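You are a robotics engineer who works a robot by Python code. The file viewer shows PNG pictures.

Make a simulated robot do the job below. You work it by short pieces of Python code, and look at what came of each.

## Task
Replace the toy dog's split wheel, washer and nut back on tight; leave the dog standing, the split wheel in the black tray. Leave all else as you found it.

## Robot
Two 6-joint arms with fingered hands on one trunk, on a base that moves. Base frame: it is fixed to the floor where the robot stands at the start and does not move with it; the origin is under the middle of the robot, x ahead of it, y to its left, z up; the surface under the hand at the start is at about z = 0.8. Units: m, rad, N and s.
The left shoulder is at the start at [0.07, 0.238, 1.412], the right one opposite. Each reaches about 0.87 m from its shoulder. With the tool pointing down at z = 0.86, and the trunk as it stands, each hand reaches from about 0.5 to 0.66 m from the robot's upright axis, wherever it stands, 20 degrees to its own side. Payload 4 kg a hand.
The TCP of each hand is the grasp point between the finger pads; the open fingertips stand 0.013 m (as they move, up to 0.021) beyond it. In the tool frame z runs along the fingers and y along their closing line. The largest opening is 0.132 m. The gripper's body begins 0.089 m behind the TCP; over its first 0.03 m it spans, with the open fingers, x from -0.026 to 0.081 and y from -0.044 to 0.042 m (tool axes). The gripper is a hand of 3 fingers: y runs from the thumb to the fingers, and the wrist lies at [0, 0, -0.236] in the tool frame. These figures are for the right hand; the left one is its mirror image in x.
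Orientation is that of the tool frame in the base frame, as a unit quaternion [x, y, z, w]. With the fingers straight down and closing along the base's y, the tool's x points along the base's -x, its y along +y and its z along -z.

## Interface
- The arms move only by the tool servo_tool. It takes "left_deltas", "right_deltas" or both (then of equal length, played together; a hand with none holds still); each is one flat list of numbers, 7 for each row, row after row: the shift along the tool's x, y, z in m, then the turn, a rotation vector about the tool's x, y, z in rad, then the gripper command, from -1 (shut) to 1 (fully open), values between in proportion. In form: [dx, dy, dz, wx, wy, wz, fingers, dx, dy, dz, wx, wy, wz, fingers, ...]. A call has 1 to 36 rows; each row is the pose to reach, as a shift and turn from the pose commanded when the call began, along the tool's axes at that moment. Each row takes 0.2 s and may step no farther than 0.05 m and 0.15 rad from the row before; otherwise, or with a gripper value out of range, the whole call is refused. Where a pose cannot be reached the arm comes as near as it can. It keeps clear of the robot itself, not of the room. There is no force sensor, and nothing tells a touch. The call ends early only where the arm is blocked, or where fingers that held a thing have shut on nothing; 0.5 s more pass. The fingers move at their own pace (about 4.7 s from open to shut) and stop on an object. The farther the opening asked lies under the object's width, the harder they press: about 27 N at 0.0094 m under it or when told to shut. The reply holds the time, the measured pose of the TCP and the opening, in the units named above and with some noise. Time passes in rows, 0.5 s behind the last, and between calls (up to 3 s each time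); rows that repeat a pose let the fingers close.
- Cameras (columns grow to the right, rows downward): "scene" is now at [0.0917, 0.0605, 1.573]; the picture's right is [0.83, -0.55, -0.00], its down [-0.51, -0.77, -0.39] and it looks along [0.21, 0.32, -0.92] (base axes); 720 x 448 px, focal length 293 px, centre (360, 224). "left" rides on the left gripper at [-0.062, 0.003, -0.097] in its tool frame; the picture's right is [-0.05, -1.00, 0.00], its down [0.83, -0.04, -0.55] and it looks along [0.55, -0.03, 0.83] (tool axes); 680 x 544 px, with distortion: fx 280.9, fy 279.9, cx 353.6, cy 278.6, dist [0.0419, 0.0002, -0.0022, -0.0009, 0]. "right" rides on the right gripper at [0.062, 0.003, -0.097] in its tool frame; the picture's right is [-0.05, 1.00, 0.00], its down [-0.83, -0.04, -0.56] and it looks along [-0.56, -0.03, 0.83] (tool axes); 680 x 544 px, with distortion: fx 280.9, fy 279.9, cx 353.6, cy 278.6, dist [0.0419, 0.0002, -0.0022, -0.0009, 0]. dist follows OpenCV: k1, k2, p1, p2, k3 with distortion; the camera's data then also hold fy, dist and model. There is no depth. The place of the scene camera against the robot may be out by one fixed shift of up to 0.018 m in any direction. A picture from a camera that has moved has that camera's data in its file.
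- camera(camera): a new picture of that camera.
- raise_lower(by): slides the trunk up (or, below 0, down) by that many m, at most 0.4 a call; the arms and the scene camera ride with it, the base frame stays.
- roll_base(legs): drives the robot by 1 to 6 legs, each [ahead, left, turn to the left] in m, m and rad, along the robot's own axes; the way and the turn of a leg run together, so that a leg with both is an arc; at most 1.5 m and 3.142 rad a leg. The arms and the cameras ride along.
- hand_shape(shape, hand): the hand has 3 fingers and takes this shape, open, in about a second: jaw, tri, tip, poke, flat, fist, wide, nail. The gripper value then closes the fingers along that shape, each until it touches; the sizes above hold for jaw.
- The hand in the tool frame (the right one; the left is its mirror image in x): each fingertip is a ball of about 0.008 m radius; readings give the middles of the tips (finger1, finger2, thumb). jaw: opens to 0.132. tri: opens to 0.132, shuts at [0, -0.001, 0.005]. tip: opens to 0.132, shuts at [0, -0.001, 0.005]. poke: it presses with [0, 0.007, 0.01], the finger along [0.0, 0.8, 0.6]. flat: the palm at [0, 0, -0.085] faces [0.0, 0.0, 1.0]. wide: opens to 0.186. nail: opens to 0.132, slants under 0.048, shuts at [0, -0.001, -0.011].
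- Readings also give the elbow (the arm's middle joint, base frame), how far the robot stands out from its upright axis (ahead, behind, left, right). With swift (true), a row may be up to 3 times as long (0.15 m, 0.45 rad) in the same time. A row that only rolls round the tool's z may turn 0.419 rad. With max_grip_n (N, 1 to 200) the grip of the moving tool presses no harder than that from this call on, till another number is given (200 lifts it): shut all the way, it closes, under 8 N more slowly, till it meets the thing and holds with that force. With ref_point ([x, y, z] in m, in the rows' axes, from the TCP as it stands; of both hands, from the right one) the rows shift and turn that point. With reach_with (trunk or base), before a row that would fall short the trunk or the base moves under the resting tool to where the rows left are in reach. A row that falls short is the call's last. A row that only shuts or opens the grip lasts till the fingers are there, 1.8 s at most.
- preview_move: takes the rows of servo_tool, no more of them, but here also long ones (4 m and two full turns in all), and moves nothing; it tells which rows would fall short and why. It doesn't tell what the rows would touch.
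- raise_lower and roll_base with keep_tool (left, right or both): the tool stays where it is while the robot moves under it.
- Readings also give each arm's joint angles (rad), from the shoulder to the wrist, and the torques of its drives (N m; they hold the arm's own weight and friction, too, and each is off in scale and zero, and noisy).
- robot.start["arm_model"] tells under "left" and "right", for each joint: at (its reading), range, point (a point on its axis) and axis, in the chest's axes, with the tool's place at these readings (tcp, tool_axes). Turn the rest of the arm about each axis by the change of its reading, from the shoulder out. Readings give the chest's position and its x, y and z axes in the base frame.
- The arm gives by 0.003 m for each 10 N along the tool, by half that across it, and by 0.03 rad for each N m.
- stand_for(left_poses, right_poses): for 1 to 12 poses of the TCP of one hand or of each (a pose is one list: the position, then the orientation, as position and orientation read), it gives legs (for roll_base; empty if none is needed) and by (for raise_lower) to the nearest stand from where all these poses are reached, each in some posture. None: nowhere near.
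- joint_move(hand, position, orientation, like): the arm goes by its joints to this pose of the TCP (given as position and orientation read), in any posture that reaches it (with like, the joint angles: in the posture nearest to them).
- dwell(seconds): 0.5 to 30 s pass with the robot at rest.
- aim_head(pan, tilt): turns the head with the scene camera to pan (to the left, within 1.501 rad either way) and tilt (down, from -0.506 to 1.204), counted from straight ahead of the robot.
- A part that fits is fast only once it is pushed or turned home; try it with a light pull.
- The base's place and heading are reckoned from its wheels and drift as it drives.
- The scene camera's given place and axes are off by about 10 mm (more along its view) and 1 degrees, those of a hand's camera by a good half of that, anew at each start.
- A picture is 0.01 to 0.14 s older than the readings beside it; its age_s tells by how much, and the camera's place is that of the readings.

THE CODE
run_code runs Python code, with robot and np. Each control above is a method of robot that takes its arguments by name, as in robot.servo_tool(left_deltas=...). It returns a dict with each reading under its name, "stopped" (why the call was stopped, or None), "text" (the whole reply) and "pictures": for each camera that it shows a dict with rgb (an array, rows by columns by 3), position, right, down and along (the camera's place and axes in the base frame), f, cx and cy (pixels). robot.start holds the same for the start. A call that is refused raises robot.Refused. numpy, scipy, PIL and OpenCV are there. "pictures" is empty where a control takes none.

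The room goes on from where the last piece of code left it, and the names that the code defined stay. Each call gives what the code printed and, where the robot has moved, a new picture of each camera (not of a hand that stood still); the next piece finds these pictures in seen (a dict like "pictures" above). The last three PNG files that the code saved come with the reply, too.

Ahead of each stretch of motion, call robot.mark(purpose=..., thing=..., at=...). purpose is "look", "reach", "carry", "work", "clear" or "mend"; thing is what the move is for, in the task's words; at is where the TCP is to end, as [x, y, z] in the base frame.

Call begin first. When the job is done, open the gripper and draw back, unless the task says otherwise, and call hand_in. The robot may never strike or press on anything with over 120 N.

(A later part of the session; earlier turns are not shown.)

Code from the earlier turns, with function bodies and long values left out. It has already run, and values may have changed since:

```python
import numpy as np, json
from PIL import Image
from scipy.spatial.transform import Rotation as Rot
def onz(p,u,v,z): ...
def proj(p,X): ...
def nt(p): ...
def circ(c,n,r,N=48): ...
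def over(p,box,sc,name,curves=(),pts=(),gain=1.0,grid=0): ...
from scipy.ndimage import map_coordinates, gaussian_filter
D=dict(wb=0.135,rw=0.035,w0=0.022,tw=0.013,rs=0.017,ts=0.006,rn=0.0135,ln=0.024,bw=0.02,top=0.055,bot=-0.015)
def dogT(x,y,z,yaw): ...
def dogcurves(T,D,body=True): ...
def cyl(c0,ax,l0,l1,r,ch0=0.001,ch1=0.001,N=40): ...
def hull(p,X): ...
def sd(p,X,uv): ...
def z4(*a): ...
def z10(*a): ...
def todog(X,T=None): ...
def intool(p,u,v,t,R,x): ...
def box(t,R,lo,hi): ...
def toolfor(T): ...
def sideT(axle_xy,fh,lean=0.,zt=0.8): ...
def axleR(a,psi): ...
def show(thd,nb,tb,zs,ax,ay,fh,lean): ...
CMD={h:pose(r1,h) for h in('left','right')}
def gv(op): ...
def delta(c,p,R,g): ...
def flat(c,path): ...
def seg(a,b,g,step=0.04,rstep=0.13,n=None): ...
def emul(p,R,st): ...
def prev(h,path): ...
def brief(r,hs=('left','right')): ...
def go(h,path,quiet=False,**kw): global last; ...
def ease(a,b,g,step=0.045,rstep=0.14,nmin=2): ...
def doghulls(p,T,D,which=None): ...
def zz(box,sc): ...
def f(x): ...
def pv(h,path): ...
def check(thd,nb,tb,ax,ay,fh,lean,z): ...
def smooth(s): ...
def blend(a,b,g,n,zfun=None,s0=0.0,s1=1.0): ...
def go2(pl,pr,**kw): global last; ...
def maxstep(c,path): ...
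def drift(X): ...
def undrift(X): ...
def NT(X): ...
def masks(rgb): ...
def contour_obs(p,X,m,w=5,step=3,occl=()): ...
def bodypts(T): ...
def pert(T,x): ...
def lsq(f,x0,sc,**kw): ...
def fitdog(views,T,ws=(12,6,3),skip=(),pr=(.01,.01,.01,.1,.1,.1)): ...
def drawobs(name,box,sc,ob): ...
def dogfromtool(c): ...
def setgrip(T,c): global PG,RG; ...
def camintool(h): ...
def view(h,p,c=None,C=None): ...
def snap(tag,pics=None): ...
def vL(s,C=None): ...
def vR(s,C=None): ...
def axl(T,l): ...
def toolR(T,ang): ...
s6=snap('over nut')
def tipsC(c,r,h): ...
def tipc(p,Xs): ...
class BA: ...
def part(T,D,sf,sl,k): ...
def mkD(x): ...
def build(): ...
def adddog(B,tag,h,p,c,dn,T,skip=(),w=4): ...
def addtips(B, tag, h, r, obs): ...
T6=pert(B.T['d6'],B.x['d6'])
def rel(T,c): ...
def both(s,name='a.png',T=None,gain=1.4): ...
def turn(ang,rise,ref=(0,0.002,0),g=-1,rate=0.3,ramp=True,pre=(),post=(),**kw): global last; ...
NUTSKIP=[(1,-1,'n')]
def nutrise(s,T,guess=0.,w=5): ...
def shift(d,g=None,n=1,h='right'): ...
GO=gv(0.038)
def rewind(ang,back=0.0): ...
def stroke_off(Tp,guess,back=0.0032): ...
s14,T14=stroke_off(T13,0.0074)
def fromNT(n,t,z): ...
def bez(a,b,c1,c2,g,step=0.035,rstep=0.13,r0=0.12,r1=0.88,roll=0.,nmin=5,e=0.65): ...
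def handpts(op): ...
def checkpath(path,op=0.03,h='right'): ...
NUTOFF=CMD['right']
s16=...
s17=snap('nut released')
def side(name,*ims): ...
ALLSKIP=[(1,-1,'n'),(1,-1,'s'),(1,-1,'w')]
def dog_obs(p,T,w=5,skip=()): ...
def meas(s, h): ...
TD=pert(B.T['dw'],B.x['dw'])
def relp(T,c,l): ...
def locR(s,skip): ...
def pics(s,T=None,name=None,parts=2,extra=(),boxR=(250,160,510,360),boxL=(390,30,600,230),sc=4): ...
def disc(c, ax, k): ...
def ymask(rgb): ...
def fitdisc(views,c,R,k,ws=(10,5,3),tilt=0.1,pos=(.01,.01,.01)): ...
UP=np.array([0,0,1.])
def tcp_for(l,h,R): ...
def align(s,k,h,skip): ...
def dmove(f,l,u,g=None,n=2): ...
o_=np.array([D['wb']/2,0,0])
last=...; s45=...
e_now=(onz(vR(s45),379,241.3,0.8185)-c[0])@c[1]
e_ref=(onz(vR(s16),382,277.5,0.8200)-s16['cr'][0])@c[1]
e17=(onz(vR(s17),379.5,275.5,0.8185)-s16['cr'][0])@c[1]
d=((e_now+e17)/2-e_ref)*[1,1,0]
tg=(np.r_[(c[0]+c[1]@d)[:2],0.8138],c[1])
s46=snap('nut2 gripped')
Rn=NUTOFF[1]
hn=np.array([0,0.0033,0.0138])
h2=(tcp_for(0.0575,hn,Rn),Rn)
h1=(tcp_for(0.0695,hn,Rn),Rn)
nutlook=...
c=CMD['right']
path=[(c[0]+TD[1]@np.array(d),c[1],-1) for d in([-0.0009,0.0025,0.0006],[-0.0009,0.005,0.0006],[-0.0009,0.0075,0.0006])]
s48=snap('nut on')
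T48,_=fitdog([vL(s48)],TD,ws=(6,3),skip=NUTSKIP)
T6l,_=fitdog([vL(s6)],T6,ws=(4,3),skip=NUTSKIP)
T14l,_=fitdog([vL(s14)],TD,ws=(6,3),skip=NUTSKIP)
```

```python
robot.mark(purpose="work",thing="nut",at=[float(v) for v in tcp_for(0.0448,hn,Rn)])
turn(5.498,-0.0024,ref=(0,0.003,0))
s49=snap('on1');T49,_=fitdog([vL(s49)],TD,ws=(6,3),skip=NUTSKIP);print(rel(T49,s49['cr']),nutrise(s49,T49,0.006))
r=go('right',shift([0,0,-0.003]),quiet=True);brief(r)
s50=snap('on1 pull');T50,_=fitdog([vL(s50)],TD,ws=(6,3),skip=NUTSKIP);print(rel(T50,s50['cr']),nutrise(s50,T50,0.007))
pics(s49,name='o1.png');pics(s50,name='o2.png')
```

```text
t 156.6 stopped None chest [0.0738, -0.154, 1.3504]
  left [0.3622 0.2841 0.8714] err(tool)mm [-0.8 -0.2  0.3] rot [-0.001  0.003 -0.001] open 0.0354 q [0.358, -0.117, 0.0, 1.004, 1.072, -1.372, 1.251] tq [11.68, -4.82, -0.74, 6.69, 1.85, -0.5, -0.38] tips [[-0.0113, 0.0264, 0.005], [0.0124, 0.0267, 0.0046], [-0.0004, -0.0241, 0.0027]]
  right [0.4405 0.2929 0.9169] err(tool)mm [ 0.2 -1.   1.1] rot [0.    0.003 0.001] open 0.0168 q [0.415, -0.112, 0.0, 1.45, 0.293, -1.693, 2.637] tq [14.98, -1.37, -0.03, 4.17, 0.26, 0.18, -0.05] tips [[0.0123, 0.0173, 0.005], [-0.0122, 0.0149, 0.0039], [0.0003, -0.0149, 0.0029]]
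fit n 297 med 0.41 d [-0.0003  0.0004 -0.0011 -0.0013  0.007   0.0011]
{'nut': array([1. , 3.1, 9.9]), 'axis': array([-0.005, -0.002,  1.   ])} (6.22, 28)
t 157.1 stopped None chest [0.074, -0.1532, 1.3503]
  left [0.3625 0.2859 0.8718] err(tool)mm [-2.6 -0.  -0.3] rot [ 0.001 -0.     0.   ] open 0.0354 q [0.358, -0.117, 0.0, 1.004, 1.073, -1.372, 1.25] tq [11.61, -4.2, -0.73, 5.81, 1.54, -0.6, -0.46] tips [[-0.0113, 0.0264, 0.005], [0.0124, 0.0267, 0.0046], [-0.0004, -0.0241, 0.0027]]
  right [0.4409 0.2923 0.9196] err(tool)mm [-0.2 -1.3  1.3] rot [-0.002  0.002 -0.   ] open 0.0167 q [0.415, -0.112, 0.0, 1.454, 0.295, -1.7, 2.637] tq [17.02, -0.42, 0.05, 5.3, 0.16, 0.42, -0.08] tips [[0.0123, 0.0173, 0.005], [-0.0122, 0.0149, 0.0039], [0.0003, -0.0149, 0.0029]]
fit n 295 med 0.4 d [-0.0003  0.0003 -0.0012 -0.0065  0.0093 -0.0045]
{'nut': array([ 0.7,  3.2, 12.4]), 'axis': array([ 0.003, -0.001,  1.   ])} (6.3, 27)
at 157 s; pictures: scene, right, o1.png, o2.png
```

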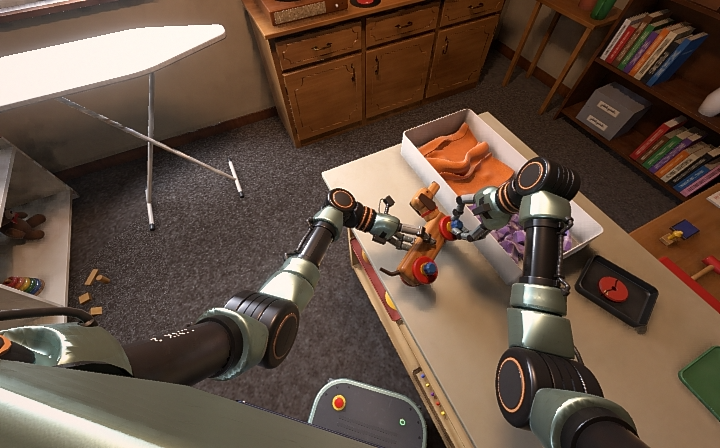

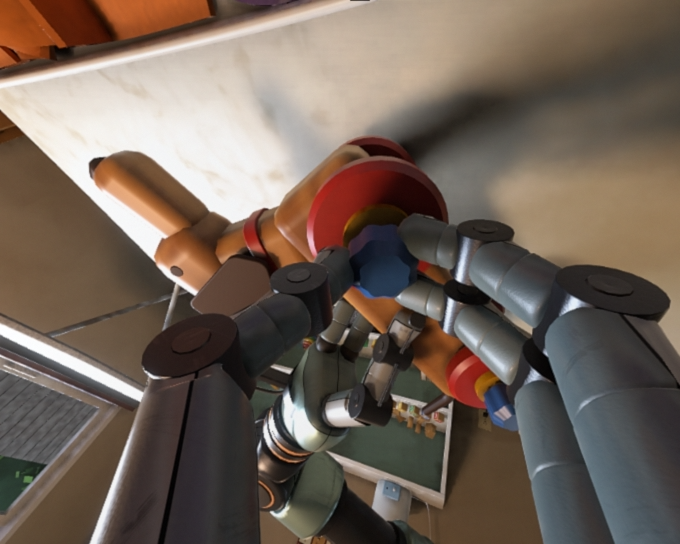

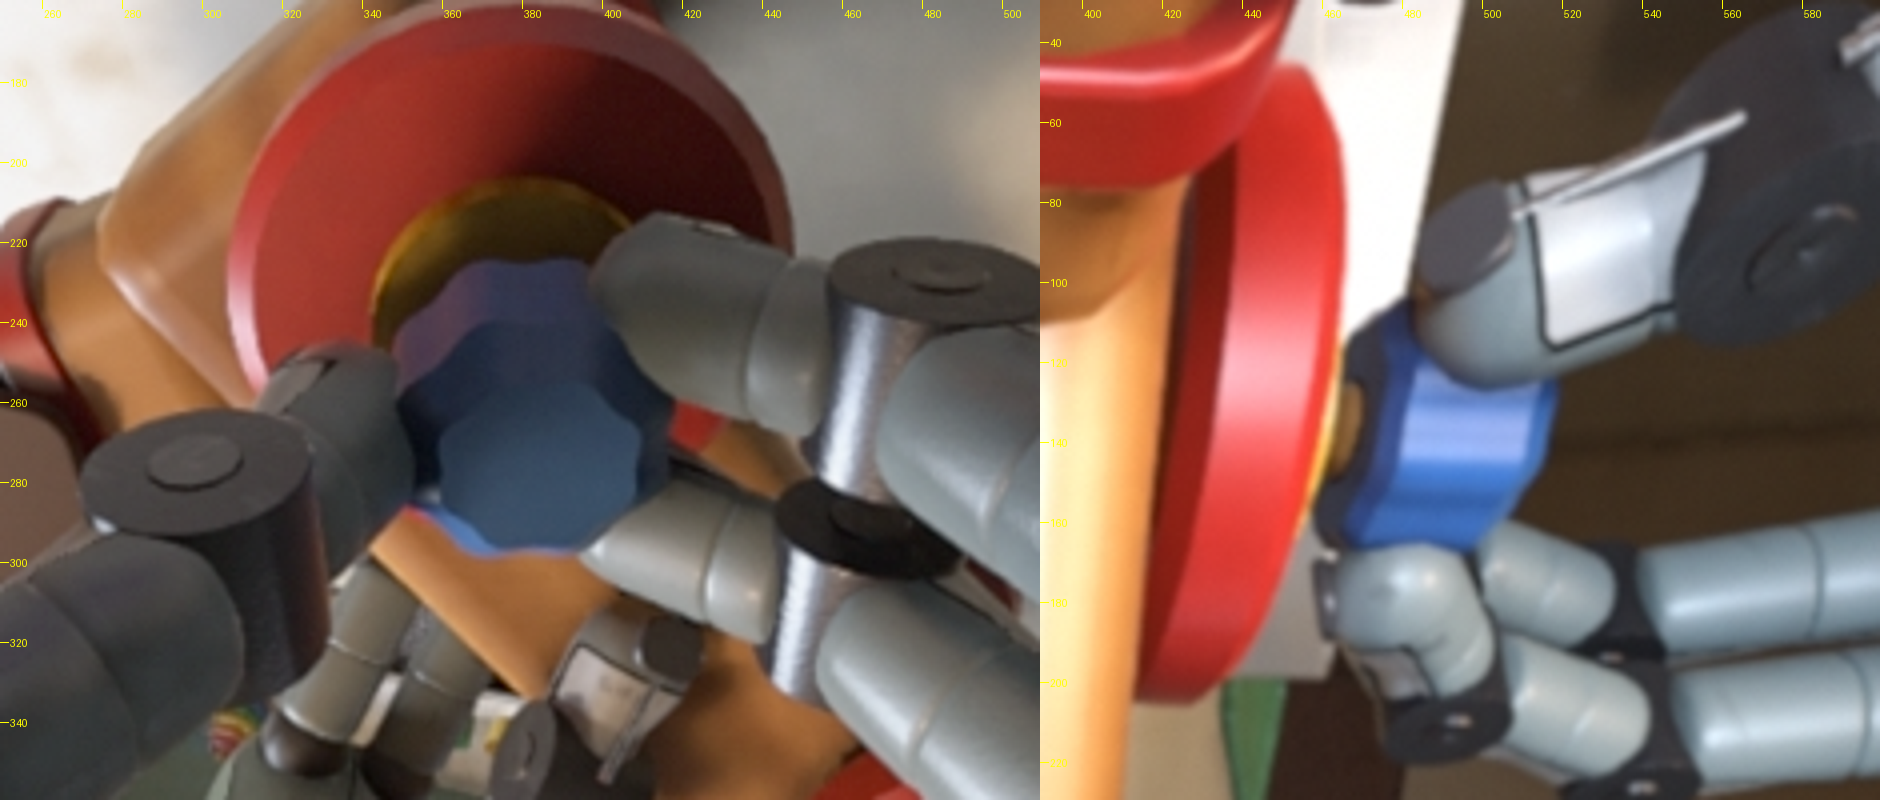

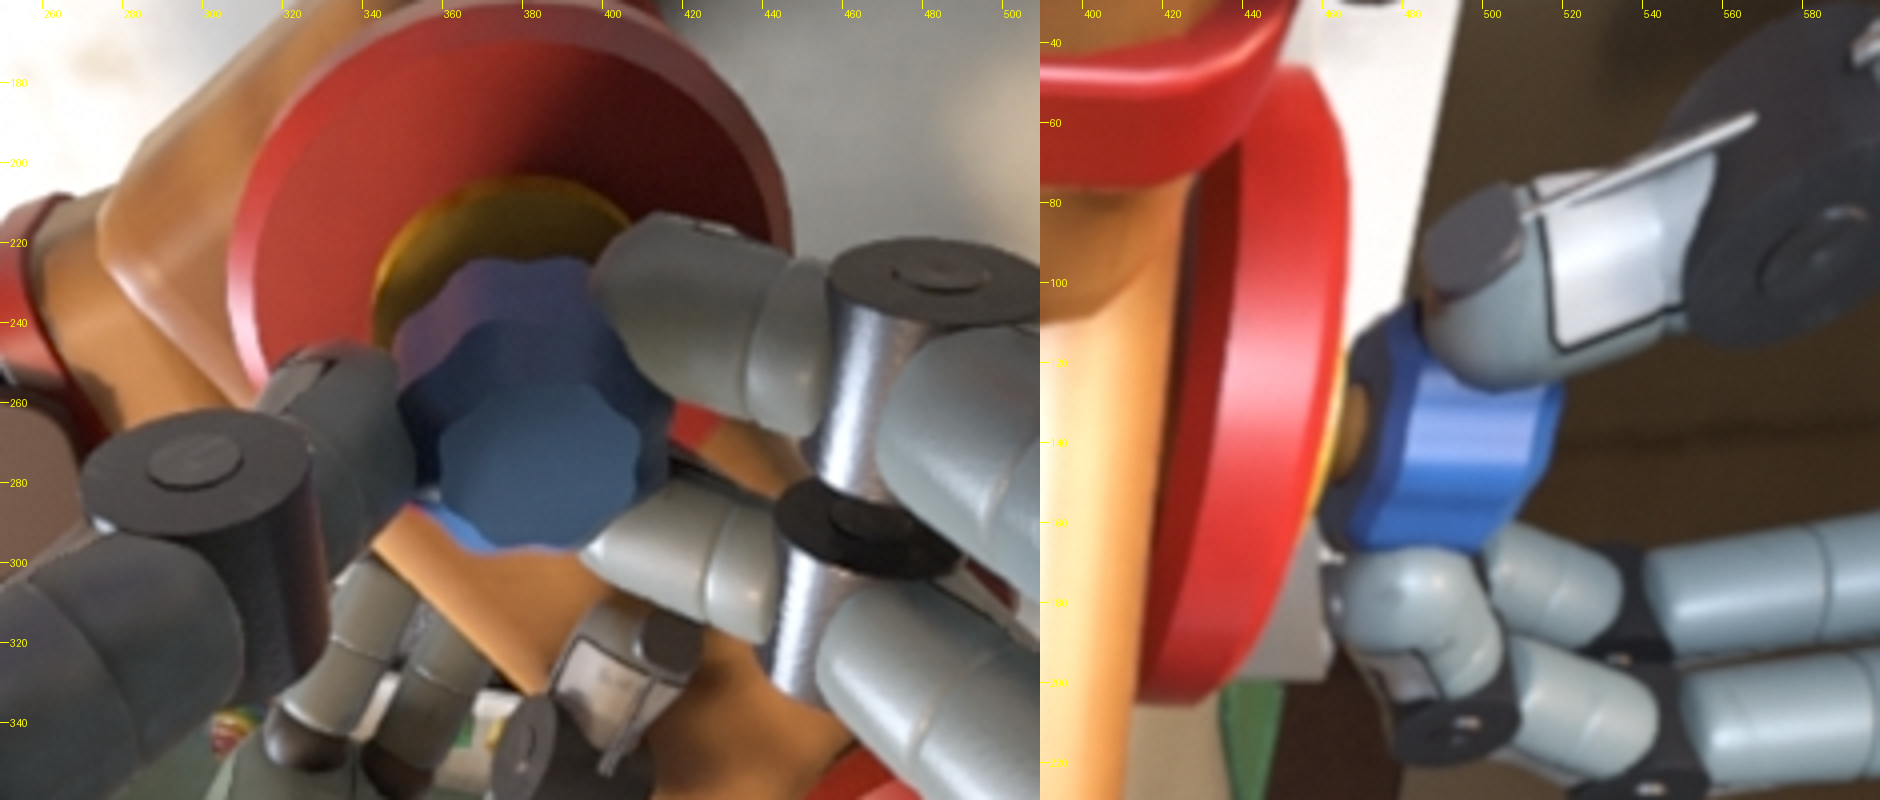

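```python
REF=(0,0.0026,0)
def stroke_on(ang,guess,back=None,rew=5.498):
    if back is not None:
        p=shift(back,-1);go('right',p+[(p[0][0],p[0][1],GO)],quiet=True)
    turn(-rew,0,ref=REF,g=GO,rate=0.41,pre=() if back is not None else (GO,),post=(-1,))
    assert 0.014<last['right_opening']<0.022
    sa=snap('regrip')
    turn(ang,-0.0025*ang/2/np.pi,ref=REF)
    s=snap('on');T,_=fitdog([vL(s)],TD,ws=(6,3),skip=NUTSKIP);print(rel(T,s['cr']),nutrise(s,T,guess));return sa,s,T
sa,s51,T51=stroke_on(5.498,0.004,back=[0,0.0004,0.003])
sa,s52,T52=stroke_on(5.498,0.002)
pics(sa,name='o1.png');pics(s52,name='o2.png')
```

```text
t 163.3 stopped None chest [0.0739, -0.1535, 1.3504]
  left [0.3623 0.2843 0.8722] err(tool)mm [-1.2 -0.9 -0. ] rot [0.004 0.001 0.002] open 0.0354 q [0.356, -0.117, 0.0, 1.004, 1.075, -1.374, 1.248] tq [12.39, -4.44, -0.98, 6.57, 1.77, -0.02, -0.45] tips [[-0.0113, 0.0264, 0.005], [0.0124, 0.0267, 0.0046], [-0.0004, -0.0241, 0.0027]]
  right [0.4417 0.2925 0.9169] err(tool)mm [-1.6 -0.8  0.6] rot [ 0.001 -0.001  0.002] open 0.0177 q [0.417, -0.106, 0.0, 1.447, 0.3, -1.689, -2.861] tq [15.51, -1.15, 0.1, 4.55, 0.68, -0.15, -0.07] tips [[0.0113, 0.017, 0.0053], [-0.0121, 0.0161, 0.0038], [-0.0007, -0.0141, 0.0035]]
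t 167.7 stopped None chest [0.0737, -0.1535, 1.3504]
  left [0.3621 0.2844 0.8721] err(tool)mm [-1.2 -0.7 -0.2] rot [0.004 0.001 0.002] open 0.0352 q [0.356, -0.115, 0.0, 1.004, 1.075, -1.374, 1.248] tq [12.78, -4.9, -0.7, 5.8, 1.64, -0.24, -0.38] tips [[-0.0113, 0.0264, 0.005], [0.0124, 0.0267, 0.0046], [-0.0004, -0.0241, 0.0027]]
  right [0.4392 0.2944 0.9152] err(tool)mm [-0.4 -2.3  1.3] rot [ 0.002  0.002 -0.003] open 0.0173 q [0.415, -0.115, 0.0, 1.443, 0.288, -1.688, 2.632] tq [16.07, -1.12, 0.08, 4.68, 0.67, 0.11, -0.03] tips [[0.0118, 0.0154, 0.005], [-0.0121, 0.0161, 0.0038], [-0.0007, -0.0141, 0.0035]]
fit n 294 med 0.42 d [-0.0006  0.0003 -0.001  -0.0121  0.0154 -0.0063]
{'nut': array([0.4, 3. , 7.1]), 'axis': array([0.008, 0.002, 1.   ])} (3.99, 27)
t 173.9 stopped None chest [0.0739, -0.1534, 1.3504]
  left [0.3624 0.2845 0.8721] err(tool)mm [-1.4 -0.7  0. ] rot [0.004 0.001 0.002] open 0.0352 q [0.356, -0.117, 0.0, 1.004, 1.075, -1.374, 1.25] tq [12.03, -4.88, -0.45, 6.89, 1.83, -0.25, -0.47] tips [[-0.0113, 0.0264, 0.005], [0.0124, 0.0267, 0.0046], [-0.0004, -0.0241, 0.0027]]
  right [0.4412 0.2921 0.9152] err(tool)mm [-1.  -0.1  0. ] rot [0.006 0.002 0.   ] open 0.0192 q [0.412, -0.11, 0.0, 1.449, 0.295, -1.686, -2.864] tq [15.2, -1.12, 0.17, 4.63, 0.52, -0.02, -0.06] tips [[0.0118, 0.0154, 0.005], [-0.0118, 0.0158, 0.0049], [-0.0008, -0.0157, 0.0032]]
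t 178.3 stopped None chest [0.0738, -0.1535, 1.3504]
  left [0.3615 0.2847 0.8716] err(tool)mm [-1.   0.  -0.6] rot [0.002 0.003 0.   ] open 0.0357 q [0.356, -0.115, 0.0, 1.004, 1.075, -1.374, 1.25] tq [12.32, -5.1, -1.27, 6.45, 2.16, -0.19, -0.41] tips [[-0.0113, 0.0264, 0.005], [0.0124, 0.0267, 0.0046], [-0.0004, -0.0241, 0.0027]]
  right [0.4391 0.2925 0.9127] err(tool)mm [-0.2  0.3  0.8] rot [0.001 0.001 0.006] open 0.0187 q [0.412, -0.115, 0.0, 1.442, 0.291, -1.682, 2.637] tq [15.2, -2.53, -0.17, 4.11, 0.91, -0.04, -0.07] tips [[0.0118, 0.0154, 0.005], [-0.0118, 0.0158, 0.0049], [-0.0002, -0.0155, 0.0031]]
fit n 301 med 0.48 d [-0.0007  0.0003 -0.0009 -0.0088  0.0164 -0.0063]
{'nut': array([0.4, 3.2, 4.9]), 'axis': array([ 0.006, -0.   ,  1.   ])} (1.82, 27)
at 178 s; pictures: scene, right, o1.png, o2.png
```

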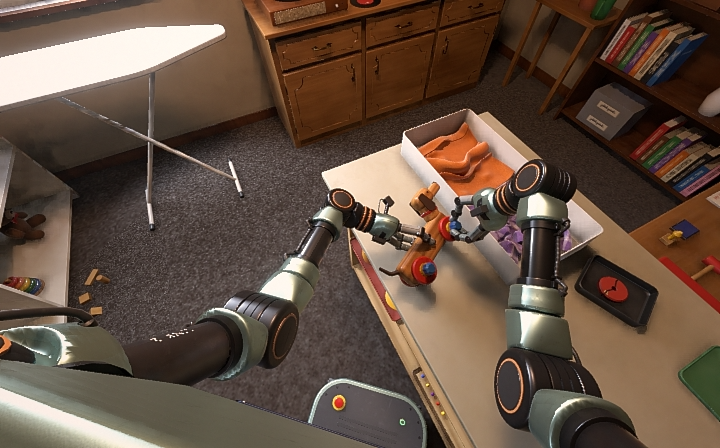

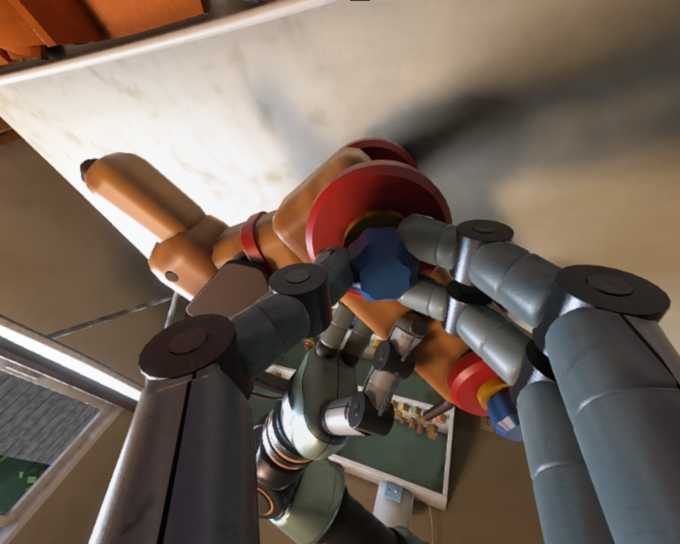

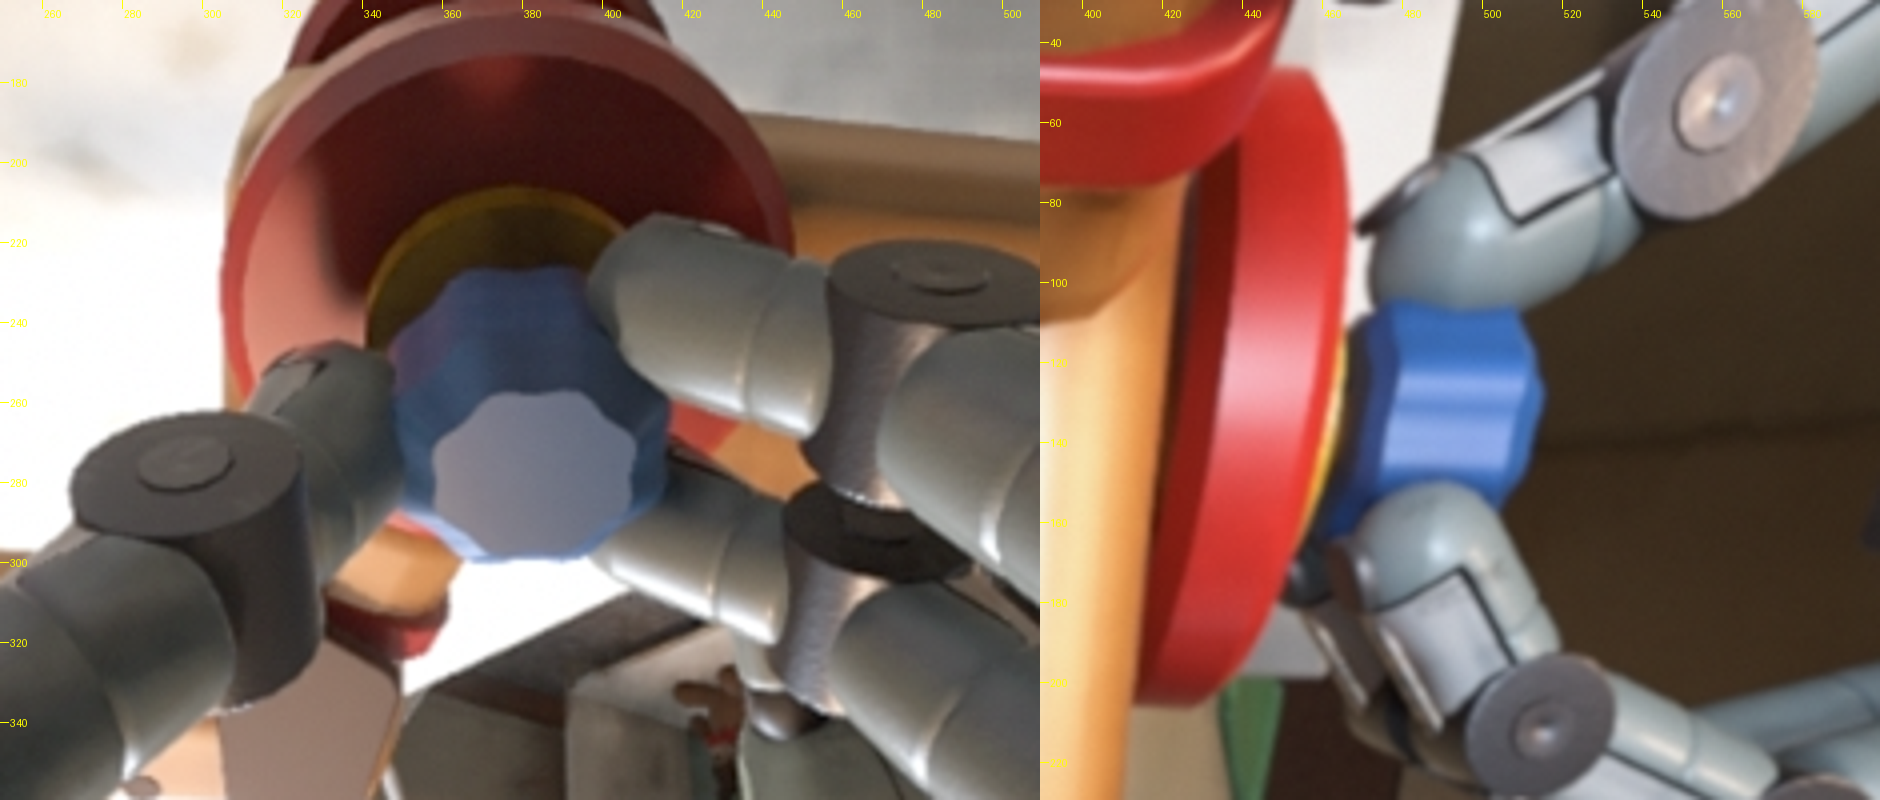

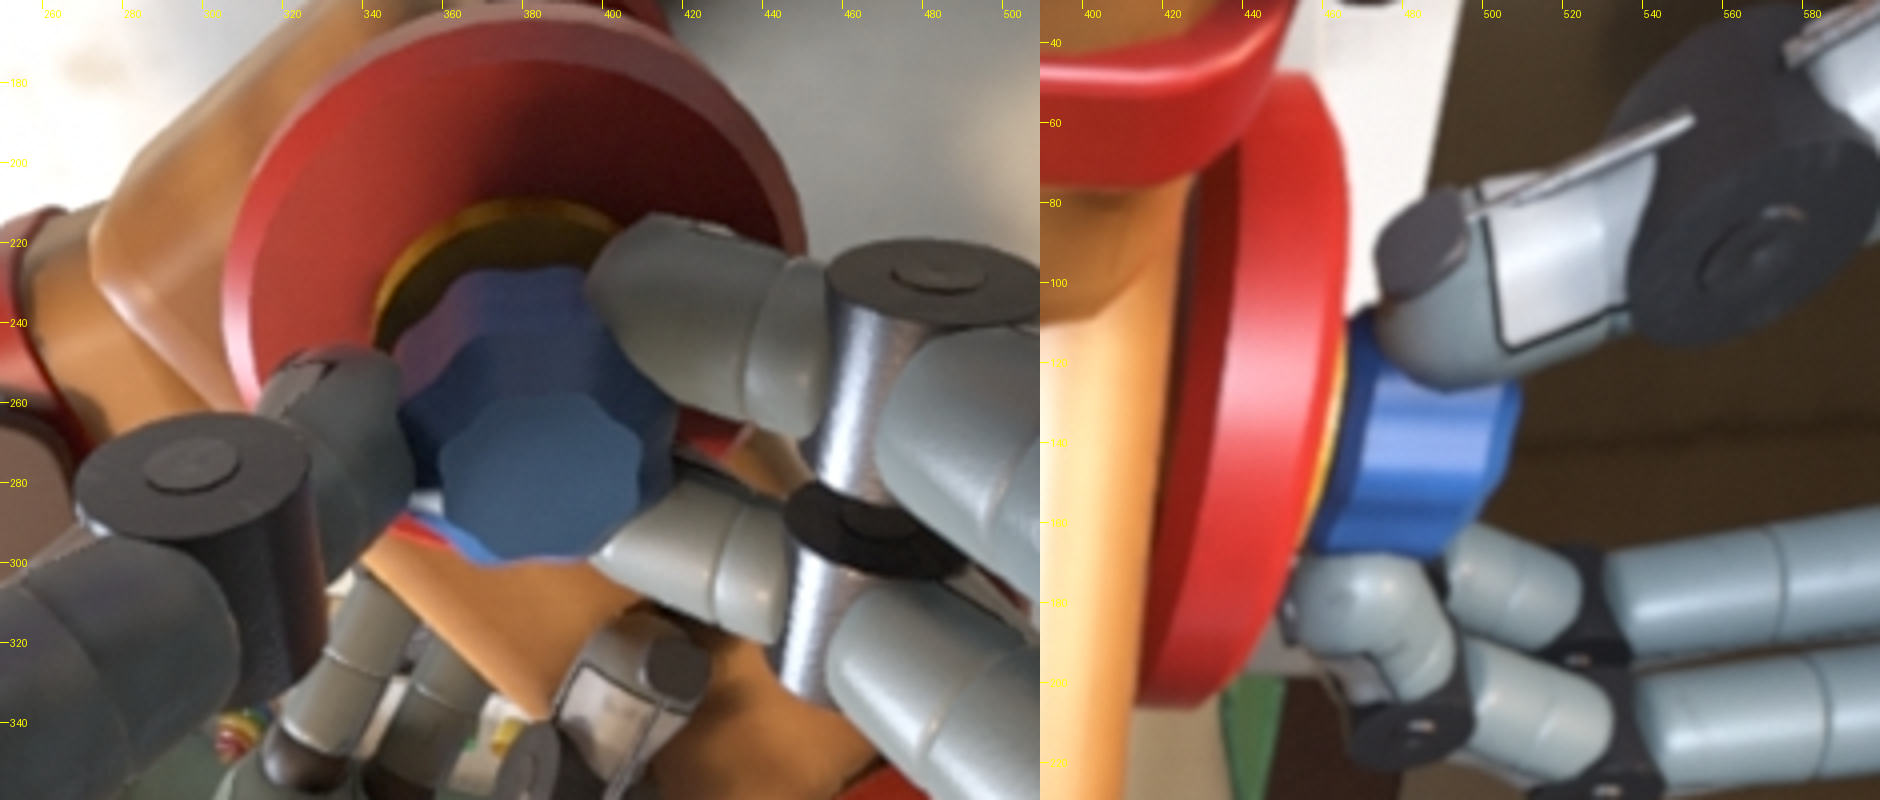

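```python
def nutphase(s):
    # lobes of the nut's top face, in the right tool's frame (degrees, mod 45)
    c=s['cr'];p=vR(s);im=gaussian_filter(p['rgb'].astype(float),(0.8,0.8,0));a=np.linspace(0,2*np.pi,96,endpoint=False)
    def sc(x):
        out=[]
        for dr in(-0.0004,0.0004):
            r=x[2]+0.00042*np.cos(8*(a-x[3]))+dr
            uv=proj(p,c[0]+np.stack([x[0]+r*np.cos(a),x[1]+r*np.sin(a),np.full_like(a,-0.0057)],1)@c[1].T)
            out.append(np.stack([map_coordinates(im[...,k],[uv[:,1],uv[:,0]],order=1) for k in range(3)],1))
        return -np.sqrt(np.linalg.norm(out[0]-out[1],axis=1)).mean()
    from scipy.optimize import minimize
    best=min((minimize(lambda y:sc(y*[1e-3,1e-3,1e-3,0.1]),[x0,2.8,9.2,ph],method='Nelder-Mead',options=dict(initial_simplex=np.array([x0,2.8,9.2,ph])+np.vstack([np.zeros(4),np.diag([.4,.4,.2,.8])]))) for ph in(0,2,4,6) for x0 in(-0.6,0.3)),key=lambda r:r.fun)
    return best.x[:3].round(2),round(np.degrees(best.x[3]*0.1)%45,1),round(best.fun,2)
print(nutphase(sa),nutphase(s52))
sb,s53,T53=stroke_on(1.95,0.001,rew=3.927)
print(nutphase(sb),nutphase(s53));pics(s53,name='o3.png')
```

```text
(array([-0.78,  2.58,  9.38]), np.float64(24.2), np.float64(-7.77)) (array([-1.03,  3.23,  9.37]), np.float64(22.0), np.float64(-5.67))
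t 183.6 stopped None chest [0.0738, -0.1534, 1.3504]
  left [0.3628 0.2842 0.8723] err(tool)mm [-1.4 -1.1  0.4] rot [0.002 0.003 0.   ] open 0.0357 q [0.358, -0.117, 0.0, 1.002, 1.073, -1.374, 1.248] tq [12.97, -4.44, -0.79, 6.24, 1.88, -0.28, -0.39] tips [[-0.0113, 0.0264, 0.005], [0.0124, 0.0267, 0.0046], [0.0, -0.0246, 0.004]]
  right [0.4408 0.2915 0.9101] err(tool)mm [-1.6  1.5  2.4] rot [ 0.002 -0.001  0.002] open 0.0162 q [0.403, -0.106, 0.0, 1.449, 0.297, -1.682, -1.295] tq [15.09, -0.36, 0.0, 4.7, 0.26, 0.08, -0.03] tips [[0.0129, 0.0138, 0.0052], [-0.0119, 0.0148, 0.0044], [-0.0006, -0.0156, 0.0033]]
t 185.6 stopped None chest [0.0738, -0.1534, 1.3504]
  left [0.361  0.2842 0.8721] err(tool)mm [-0.4 -0.5 -1. ] rot [0.004 0.001 0.002] open 0.0357 q [0.356, -0.115, 0.0, 1.002, 1.077, -1.375, 1.248] tq [12.72, -5.22, -0.84, 7.31, 2.0, -0.01, -0.44] tips [[-0.0113, 0.0264, 0.005], [0.0124, 0.0267, 0.0046], [0.0, -0.0246, 0.004]]
  right [0.437 0.29  0.912] err(tool)mm [0.7 0.3 0.5] rot [-0.007  0.002  0.004] open 0.0159 q [0.394, -0.117, 0.0, 1.463, 0.288, -1.681, 0.656] tq [14.81, -1.78, -0.08, 4.06, 1.06, -0.29, -0.03] tips [[0.0129, 0.0138, 0.0052], [-0.0119, 0.0148, 0.0044], [-0.0006, -0.0156, 0.0033]]
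fit n 293 med 0.48 d [-0.001   0.0001 -0.0009 -0.0085  0.0155 -0.0064]
{'nut': array([-0.7,  2.5,  3.9]), 'axis': array([-0.002,  0.005,  1.   ])} (0.91, 31)
(array([-1.7 ,  1.68,  9.26]), np.float64(22.7), np.float64(-6.19)) (array([-1.8 ,  2.12,  9.26]), np.float64(21.2), np.float64(-5.41))
at 186 s; pictures: scene, right, o3.png
```

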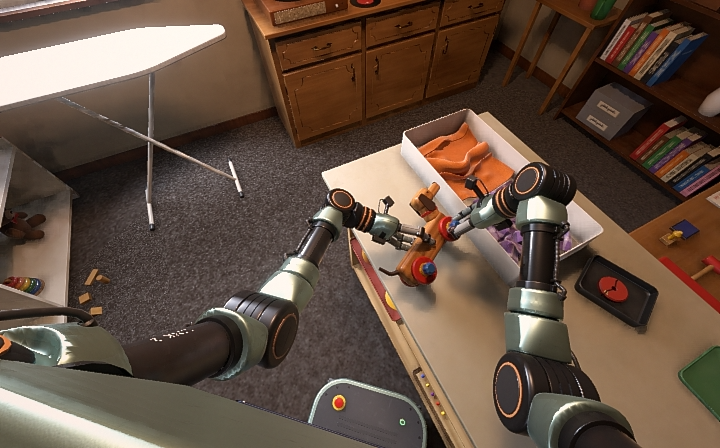

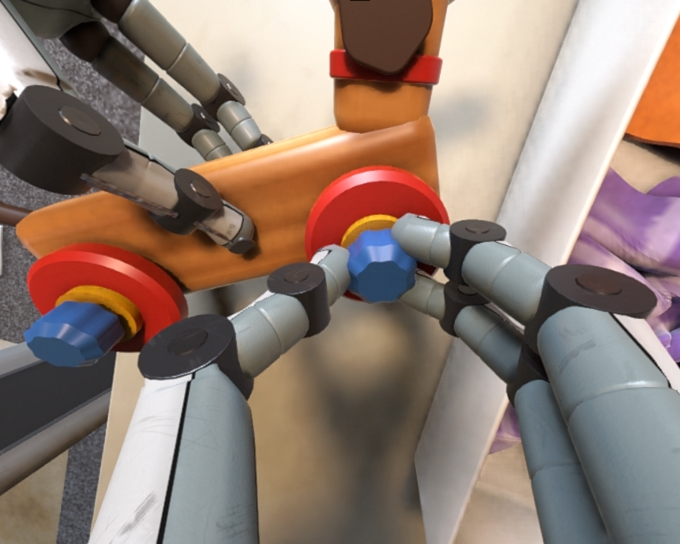

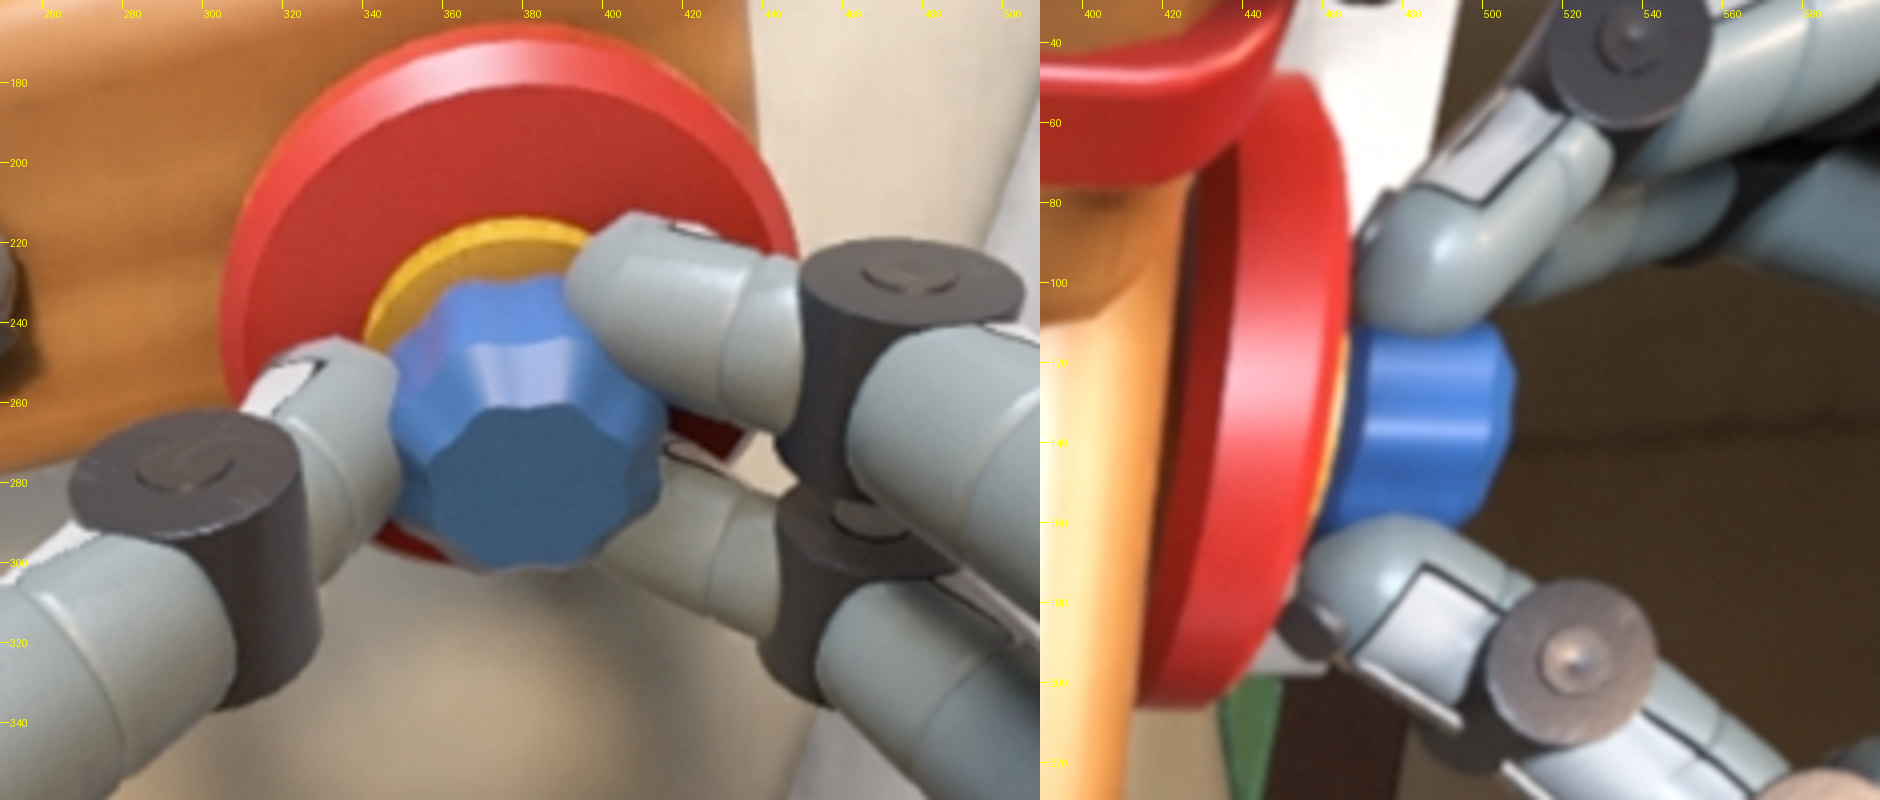

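```python
REF=(-0.0011,0.0021,0);ph0=nutphase(s53)[1];extra=0
for i in range(5):
    st=0.3 if i==0 else 0.2
    turn(st,-0.0001,ref=REF,rate=0.15,ramp=False);extra+=st
    s54=snap('tight');T54,_=fitdog([vL(s54)],TD,ws=(6,3),skip=NUTSKIP);ph=nutphase(s54);tq=last['right_joint torques'][6]
    print('>>',extra,tq,ph,nutrise(s54,T54,0.001))
    if abs(tq+0.05)>0.15 or abs((ph[1]-ph0+22.5)%45-22.5)>5: break
pics(s54,name='o4.png')
```

```text
t 186.3 stopped None chest [0.0737, -0.1534, 1.3504]
  left [0.361  0.2847 0.8725] err(tool)mm [-0.9 -0.6 -1.4] rot [0.004 0.001 0.002] open 0.0357 q [0.358, -0.115, 0.0, 1.002, 1.077, -1.375, 1.248] tq [12.68, -5.8, -0.82, 6.36, 1.77, -0.26, -0.42] tips [[-0.0113, 0.0264, 0.005], [0.0124, 0.0267, 0.0046], [0.0, -0.0246, 0.004]]
  right [0.4375 0.2903 0.9121] err(tool)mm [0.4 0.4 0.2] rot [-0.003  0.005 -0.002] open 0.0159 q [0.398, -0.115, 0.0, 1.457, 0.293, -1.681, 0.951] tq [14.73, -1.67, 0.16, 4.69, 1.03, 0.06, 0.03] tips [[0.0129, 0.0138, 0.0052], [-0.0119, 0.0148, 0.0044], [-0.0006, -0.0156, 0.0033]]
fit n 288 med 0.45 d [-0.0013  0.0001 -0.0007 -0.0063  0.0288 -0.0048]
>> 0.3 0.03 (array([-2.01,  2.07,  9.29]), np.float64(19.3), np.float64(-5.53)) (0.61, 26)
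t 187.2 stopped None chest [0.0739, -0.1535, 1.3504]
  left [0.3611 0.2847 0.8726] err(tool)mm [-1.  -0.8 -1.3] rot [0.004 0.001 0.002] open 0.0357 q [0.358, -0.115, 0.0, 1.002, 1.077, -1.377, 1.248] tq [11.66, -5.79, -0.92, 6.21, 1.7, -0.34, -0.36] tips [[-0.0113, 0.0264, 0.005], [0.0124, 0.0267, 0.0046], [0.0, -0.0246, 0.004]]
  right [0.4363 0.2915 0.9125] err(tool)mm [ 1.2 -1.1  0.5] rot [-0.003  0.001 -0.004] open 0.0158 q [0.4, -0.119, 0.0, 1.456, 0.284, -1.681, 1.15] tq [14.71, -2.49, 0.07, 4.66, 1.06, 0.13, 0.17] tips [[0.0129, 0.0138, 0.0052], [-0.0119, 0.0148, 0.0044], [-0.0006, -0.0156, 0.0033]]
fit n 288 med 0.45 d [-0.0014  0.     -0.0006 -0.0059  0.0294 -0.004 ]
>> 0.5 0.17 (array([-2.31,  2.23,  9.4 ]), np.float64(18.2), np.float64(-5.65)) (0.39, 20)
at 187 s; pictures: scene, right, o4.png
```

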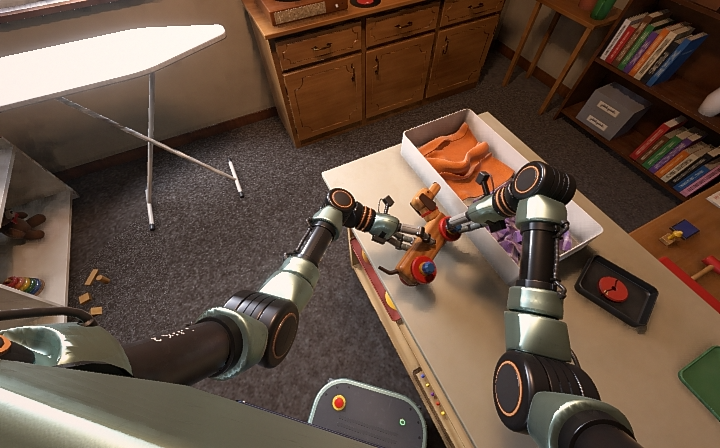

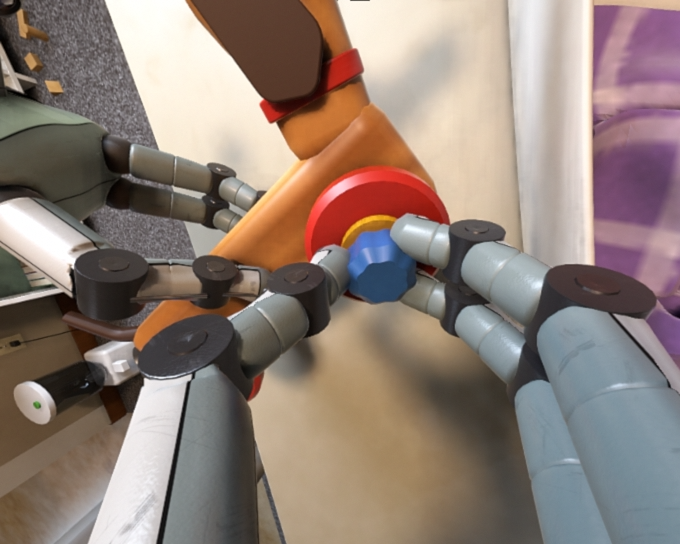

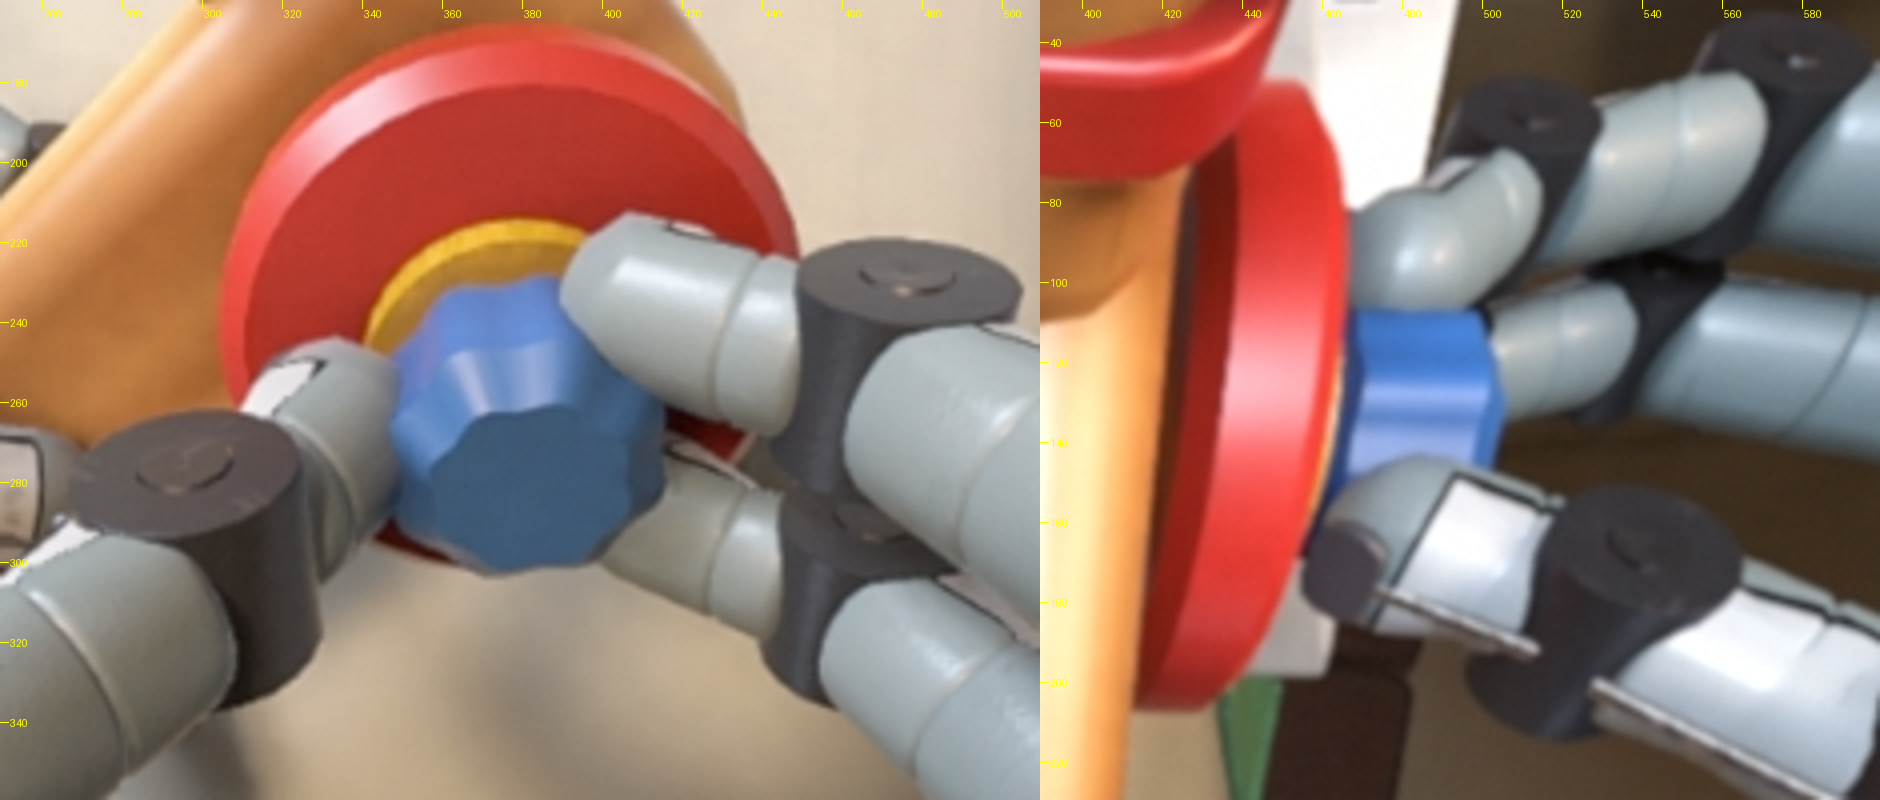

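```python
def dogrot(T): return Rot.from_matrix(TD[1].T@T[1]).as_rotvec()[1]
REF=(-0.0016,0.0022,0)
for i in range(3):
    p0=nutphase(s54)[1];d0=dogrot(T54);q0=last['right_joint angles'][6]
    turn(0.14,0,ref=REF,rate=0.15,ramp=False);extra+=0.14
    s54=snap('tight');T54,_=fitdog([vL(s54)],T54,ws=(10,6,3),skip=NUTSKIP);ph=nutphase(s54);tq=last['right_joint torques'][6]
    adv=last['right_joint angles'][6]-q0+np.radians((ph[1]-p0+22.5)%45-22.5)-(dogrot(T54)-d0)
    print('>>',extra,tq,ph,'dog',dogrot(T54),'nut advanced',adv)
    if adv<0.075 or tq>0.38: break
pics(s54,name='o5.png')
```

```text
t 187.7 stopped None chest [0.0738, -0.1535, 1.3504]
  left [0.3612 0.2847 0.8718] err(tool)mm [-0.9 -0.1 -0.9] rot [0.004 0.001 0.002] open 0.0357 q [0.358, -0.115, 0.0, 1.002, 1.077, -1.375, 1.248] tq [11.59, -5.96, -0.73, 5.81, 1.52, -0.45, -0.26] tips [[-0.0113, 0.0264, 0.005], [0.0124, 0.0267, 0.0046], [0.0, -0.0246, 0.004]]
  right [0.4366 0.2915 0.9125] err(tool)mm [ 0.8 -1.1  0.4] rot [-0.005  0.005 -0.005] open 0.0158 q [0.4, -0.119, 0.0, 1.456, 0.284, -1.681, 1.292] tq [15.06, -2.23, 0.0, 4.97, 0.86, 0.21, 0.14] tips [[0.0129, 0.0138, 0.0052], [-0.0126, 0.016, 0.0048], [-0.0006, -0.0156, 0.0033]]
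fit n 291 med 0.43 d [-0.0001  0.      0.0001  0.0037  0.0064 -0.0009]
>> 0.64 0.14 (array([-2.38,  2.28,  9.31]), np.float64(15.9), np.float64(-5.58)) dog 0.035802001088574155 nut advanced 0.09546556646065693
t 188.2 stopped None chest [0.0737, -0.1535, 1.3504]
  left [0.3609 0.2848 0.8718] err(tool)mm [-0.9  0.  -1.2] rot [0.002 0.001 0.003] open 0.0357 q [0.36, -0.115, 0.0, 1.002, 1.075, -1.377, 1.248] tq [11.29, -6.47, -1.07, 5.84, 1.63, -0.35, -0.38] tips [[-0.0113, 0.0264, 0.005], [0.0124, 0.0267, 0.0046], [0.0, -0.0246, 0.004]]
  right [0.4363 0.2918 0.9129] err(tool)mm [ 0.6 -1.9  0.2] rot [-0.005  0.004 -0.008] open 0.0164 q [0.401, -0.12, 0.0, 1.456, 0.283, -1.682, 1.428] tq [14.63, -2.63, -0.01, 4.33, 0.93, 0.08, 0.22] tips [[0.012, 0.0135, 0.0043], [-0.0112, 0.0167, 0.0046], [-0.0006, -0.0156, 0.0033]]
fit n 291 med 0.45 d [-0.0003  0.0001  0.     -0.      0.013  -0.0051]
>> 0.78 0.22 (array([-3.54,  2.93,  9.26]), np.float64(8.2), np.float64(-5.43)) dog 0.04883759824928739 nut advanced -0.011425949564276734
at 188 s; pictures: scene, right, o5.png
```

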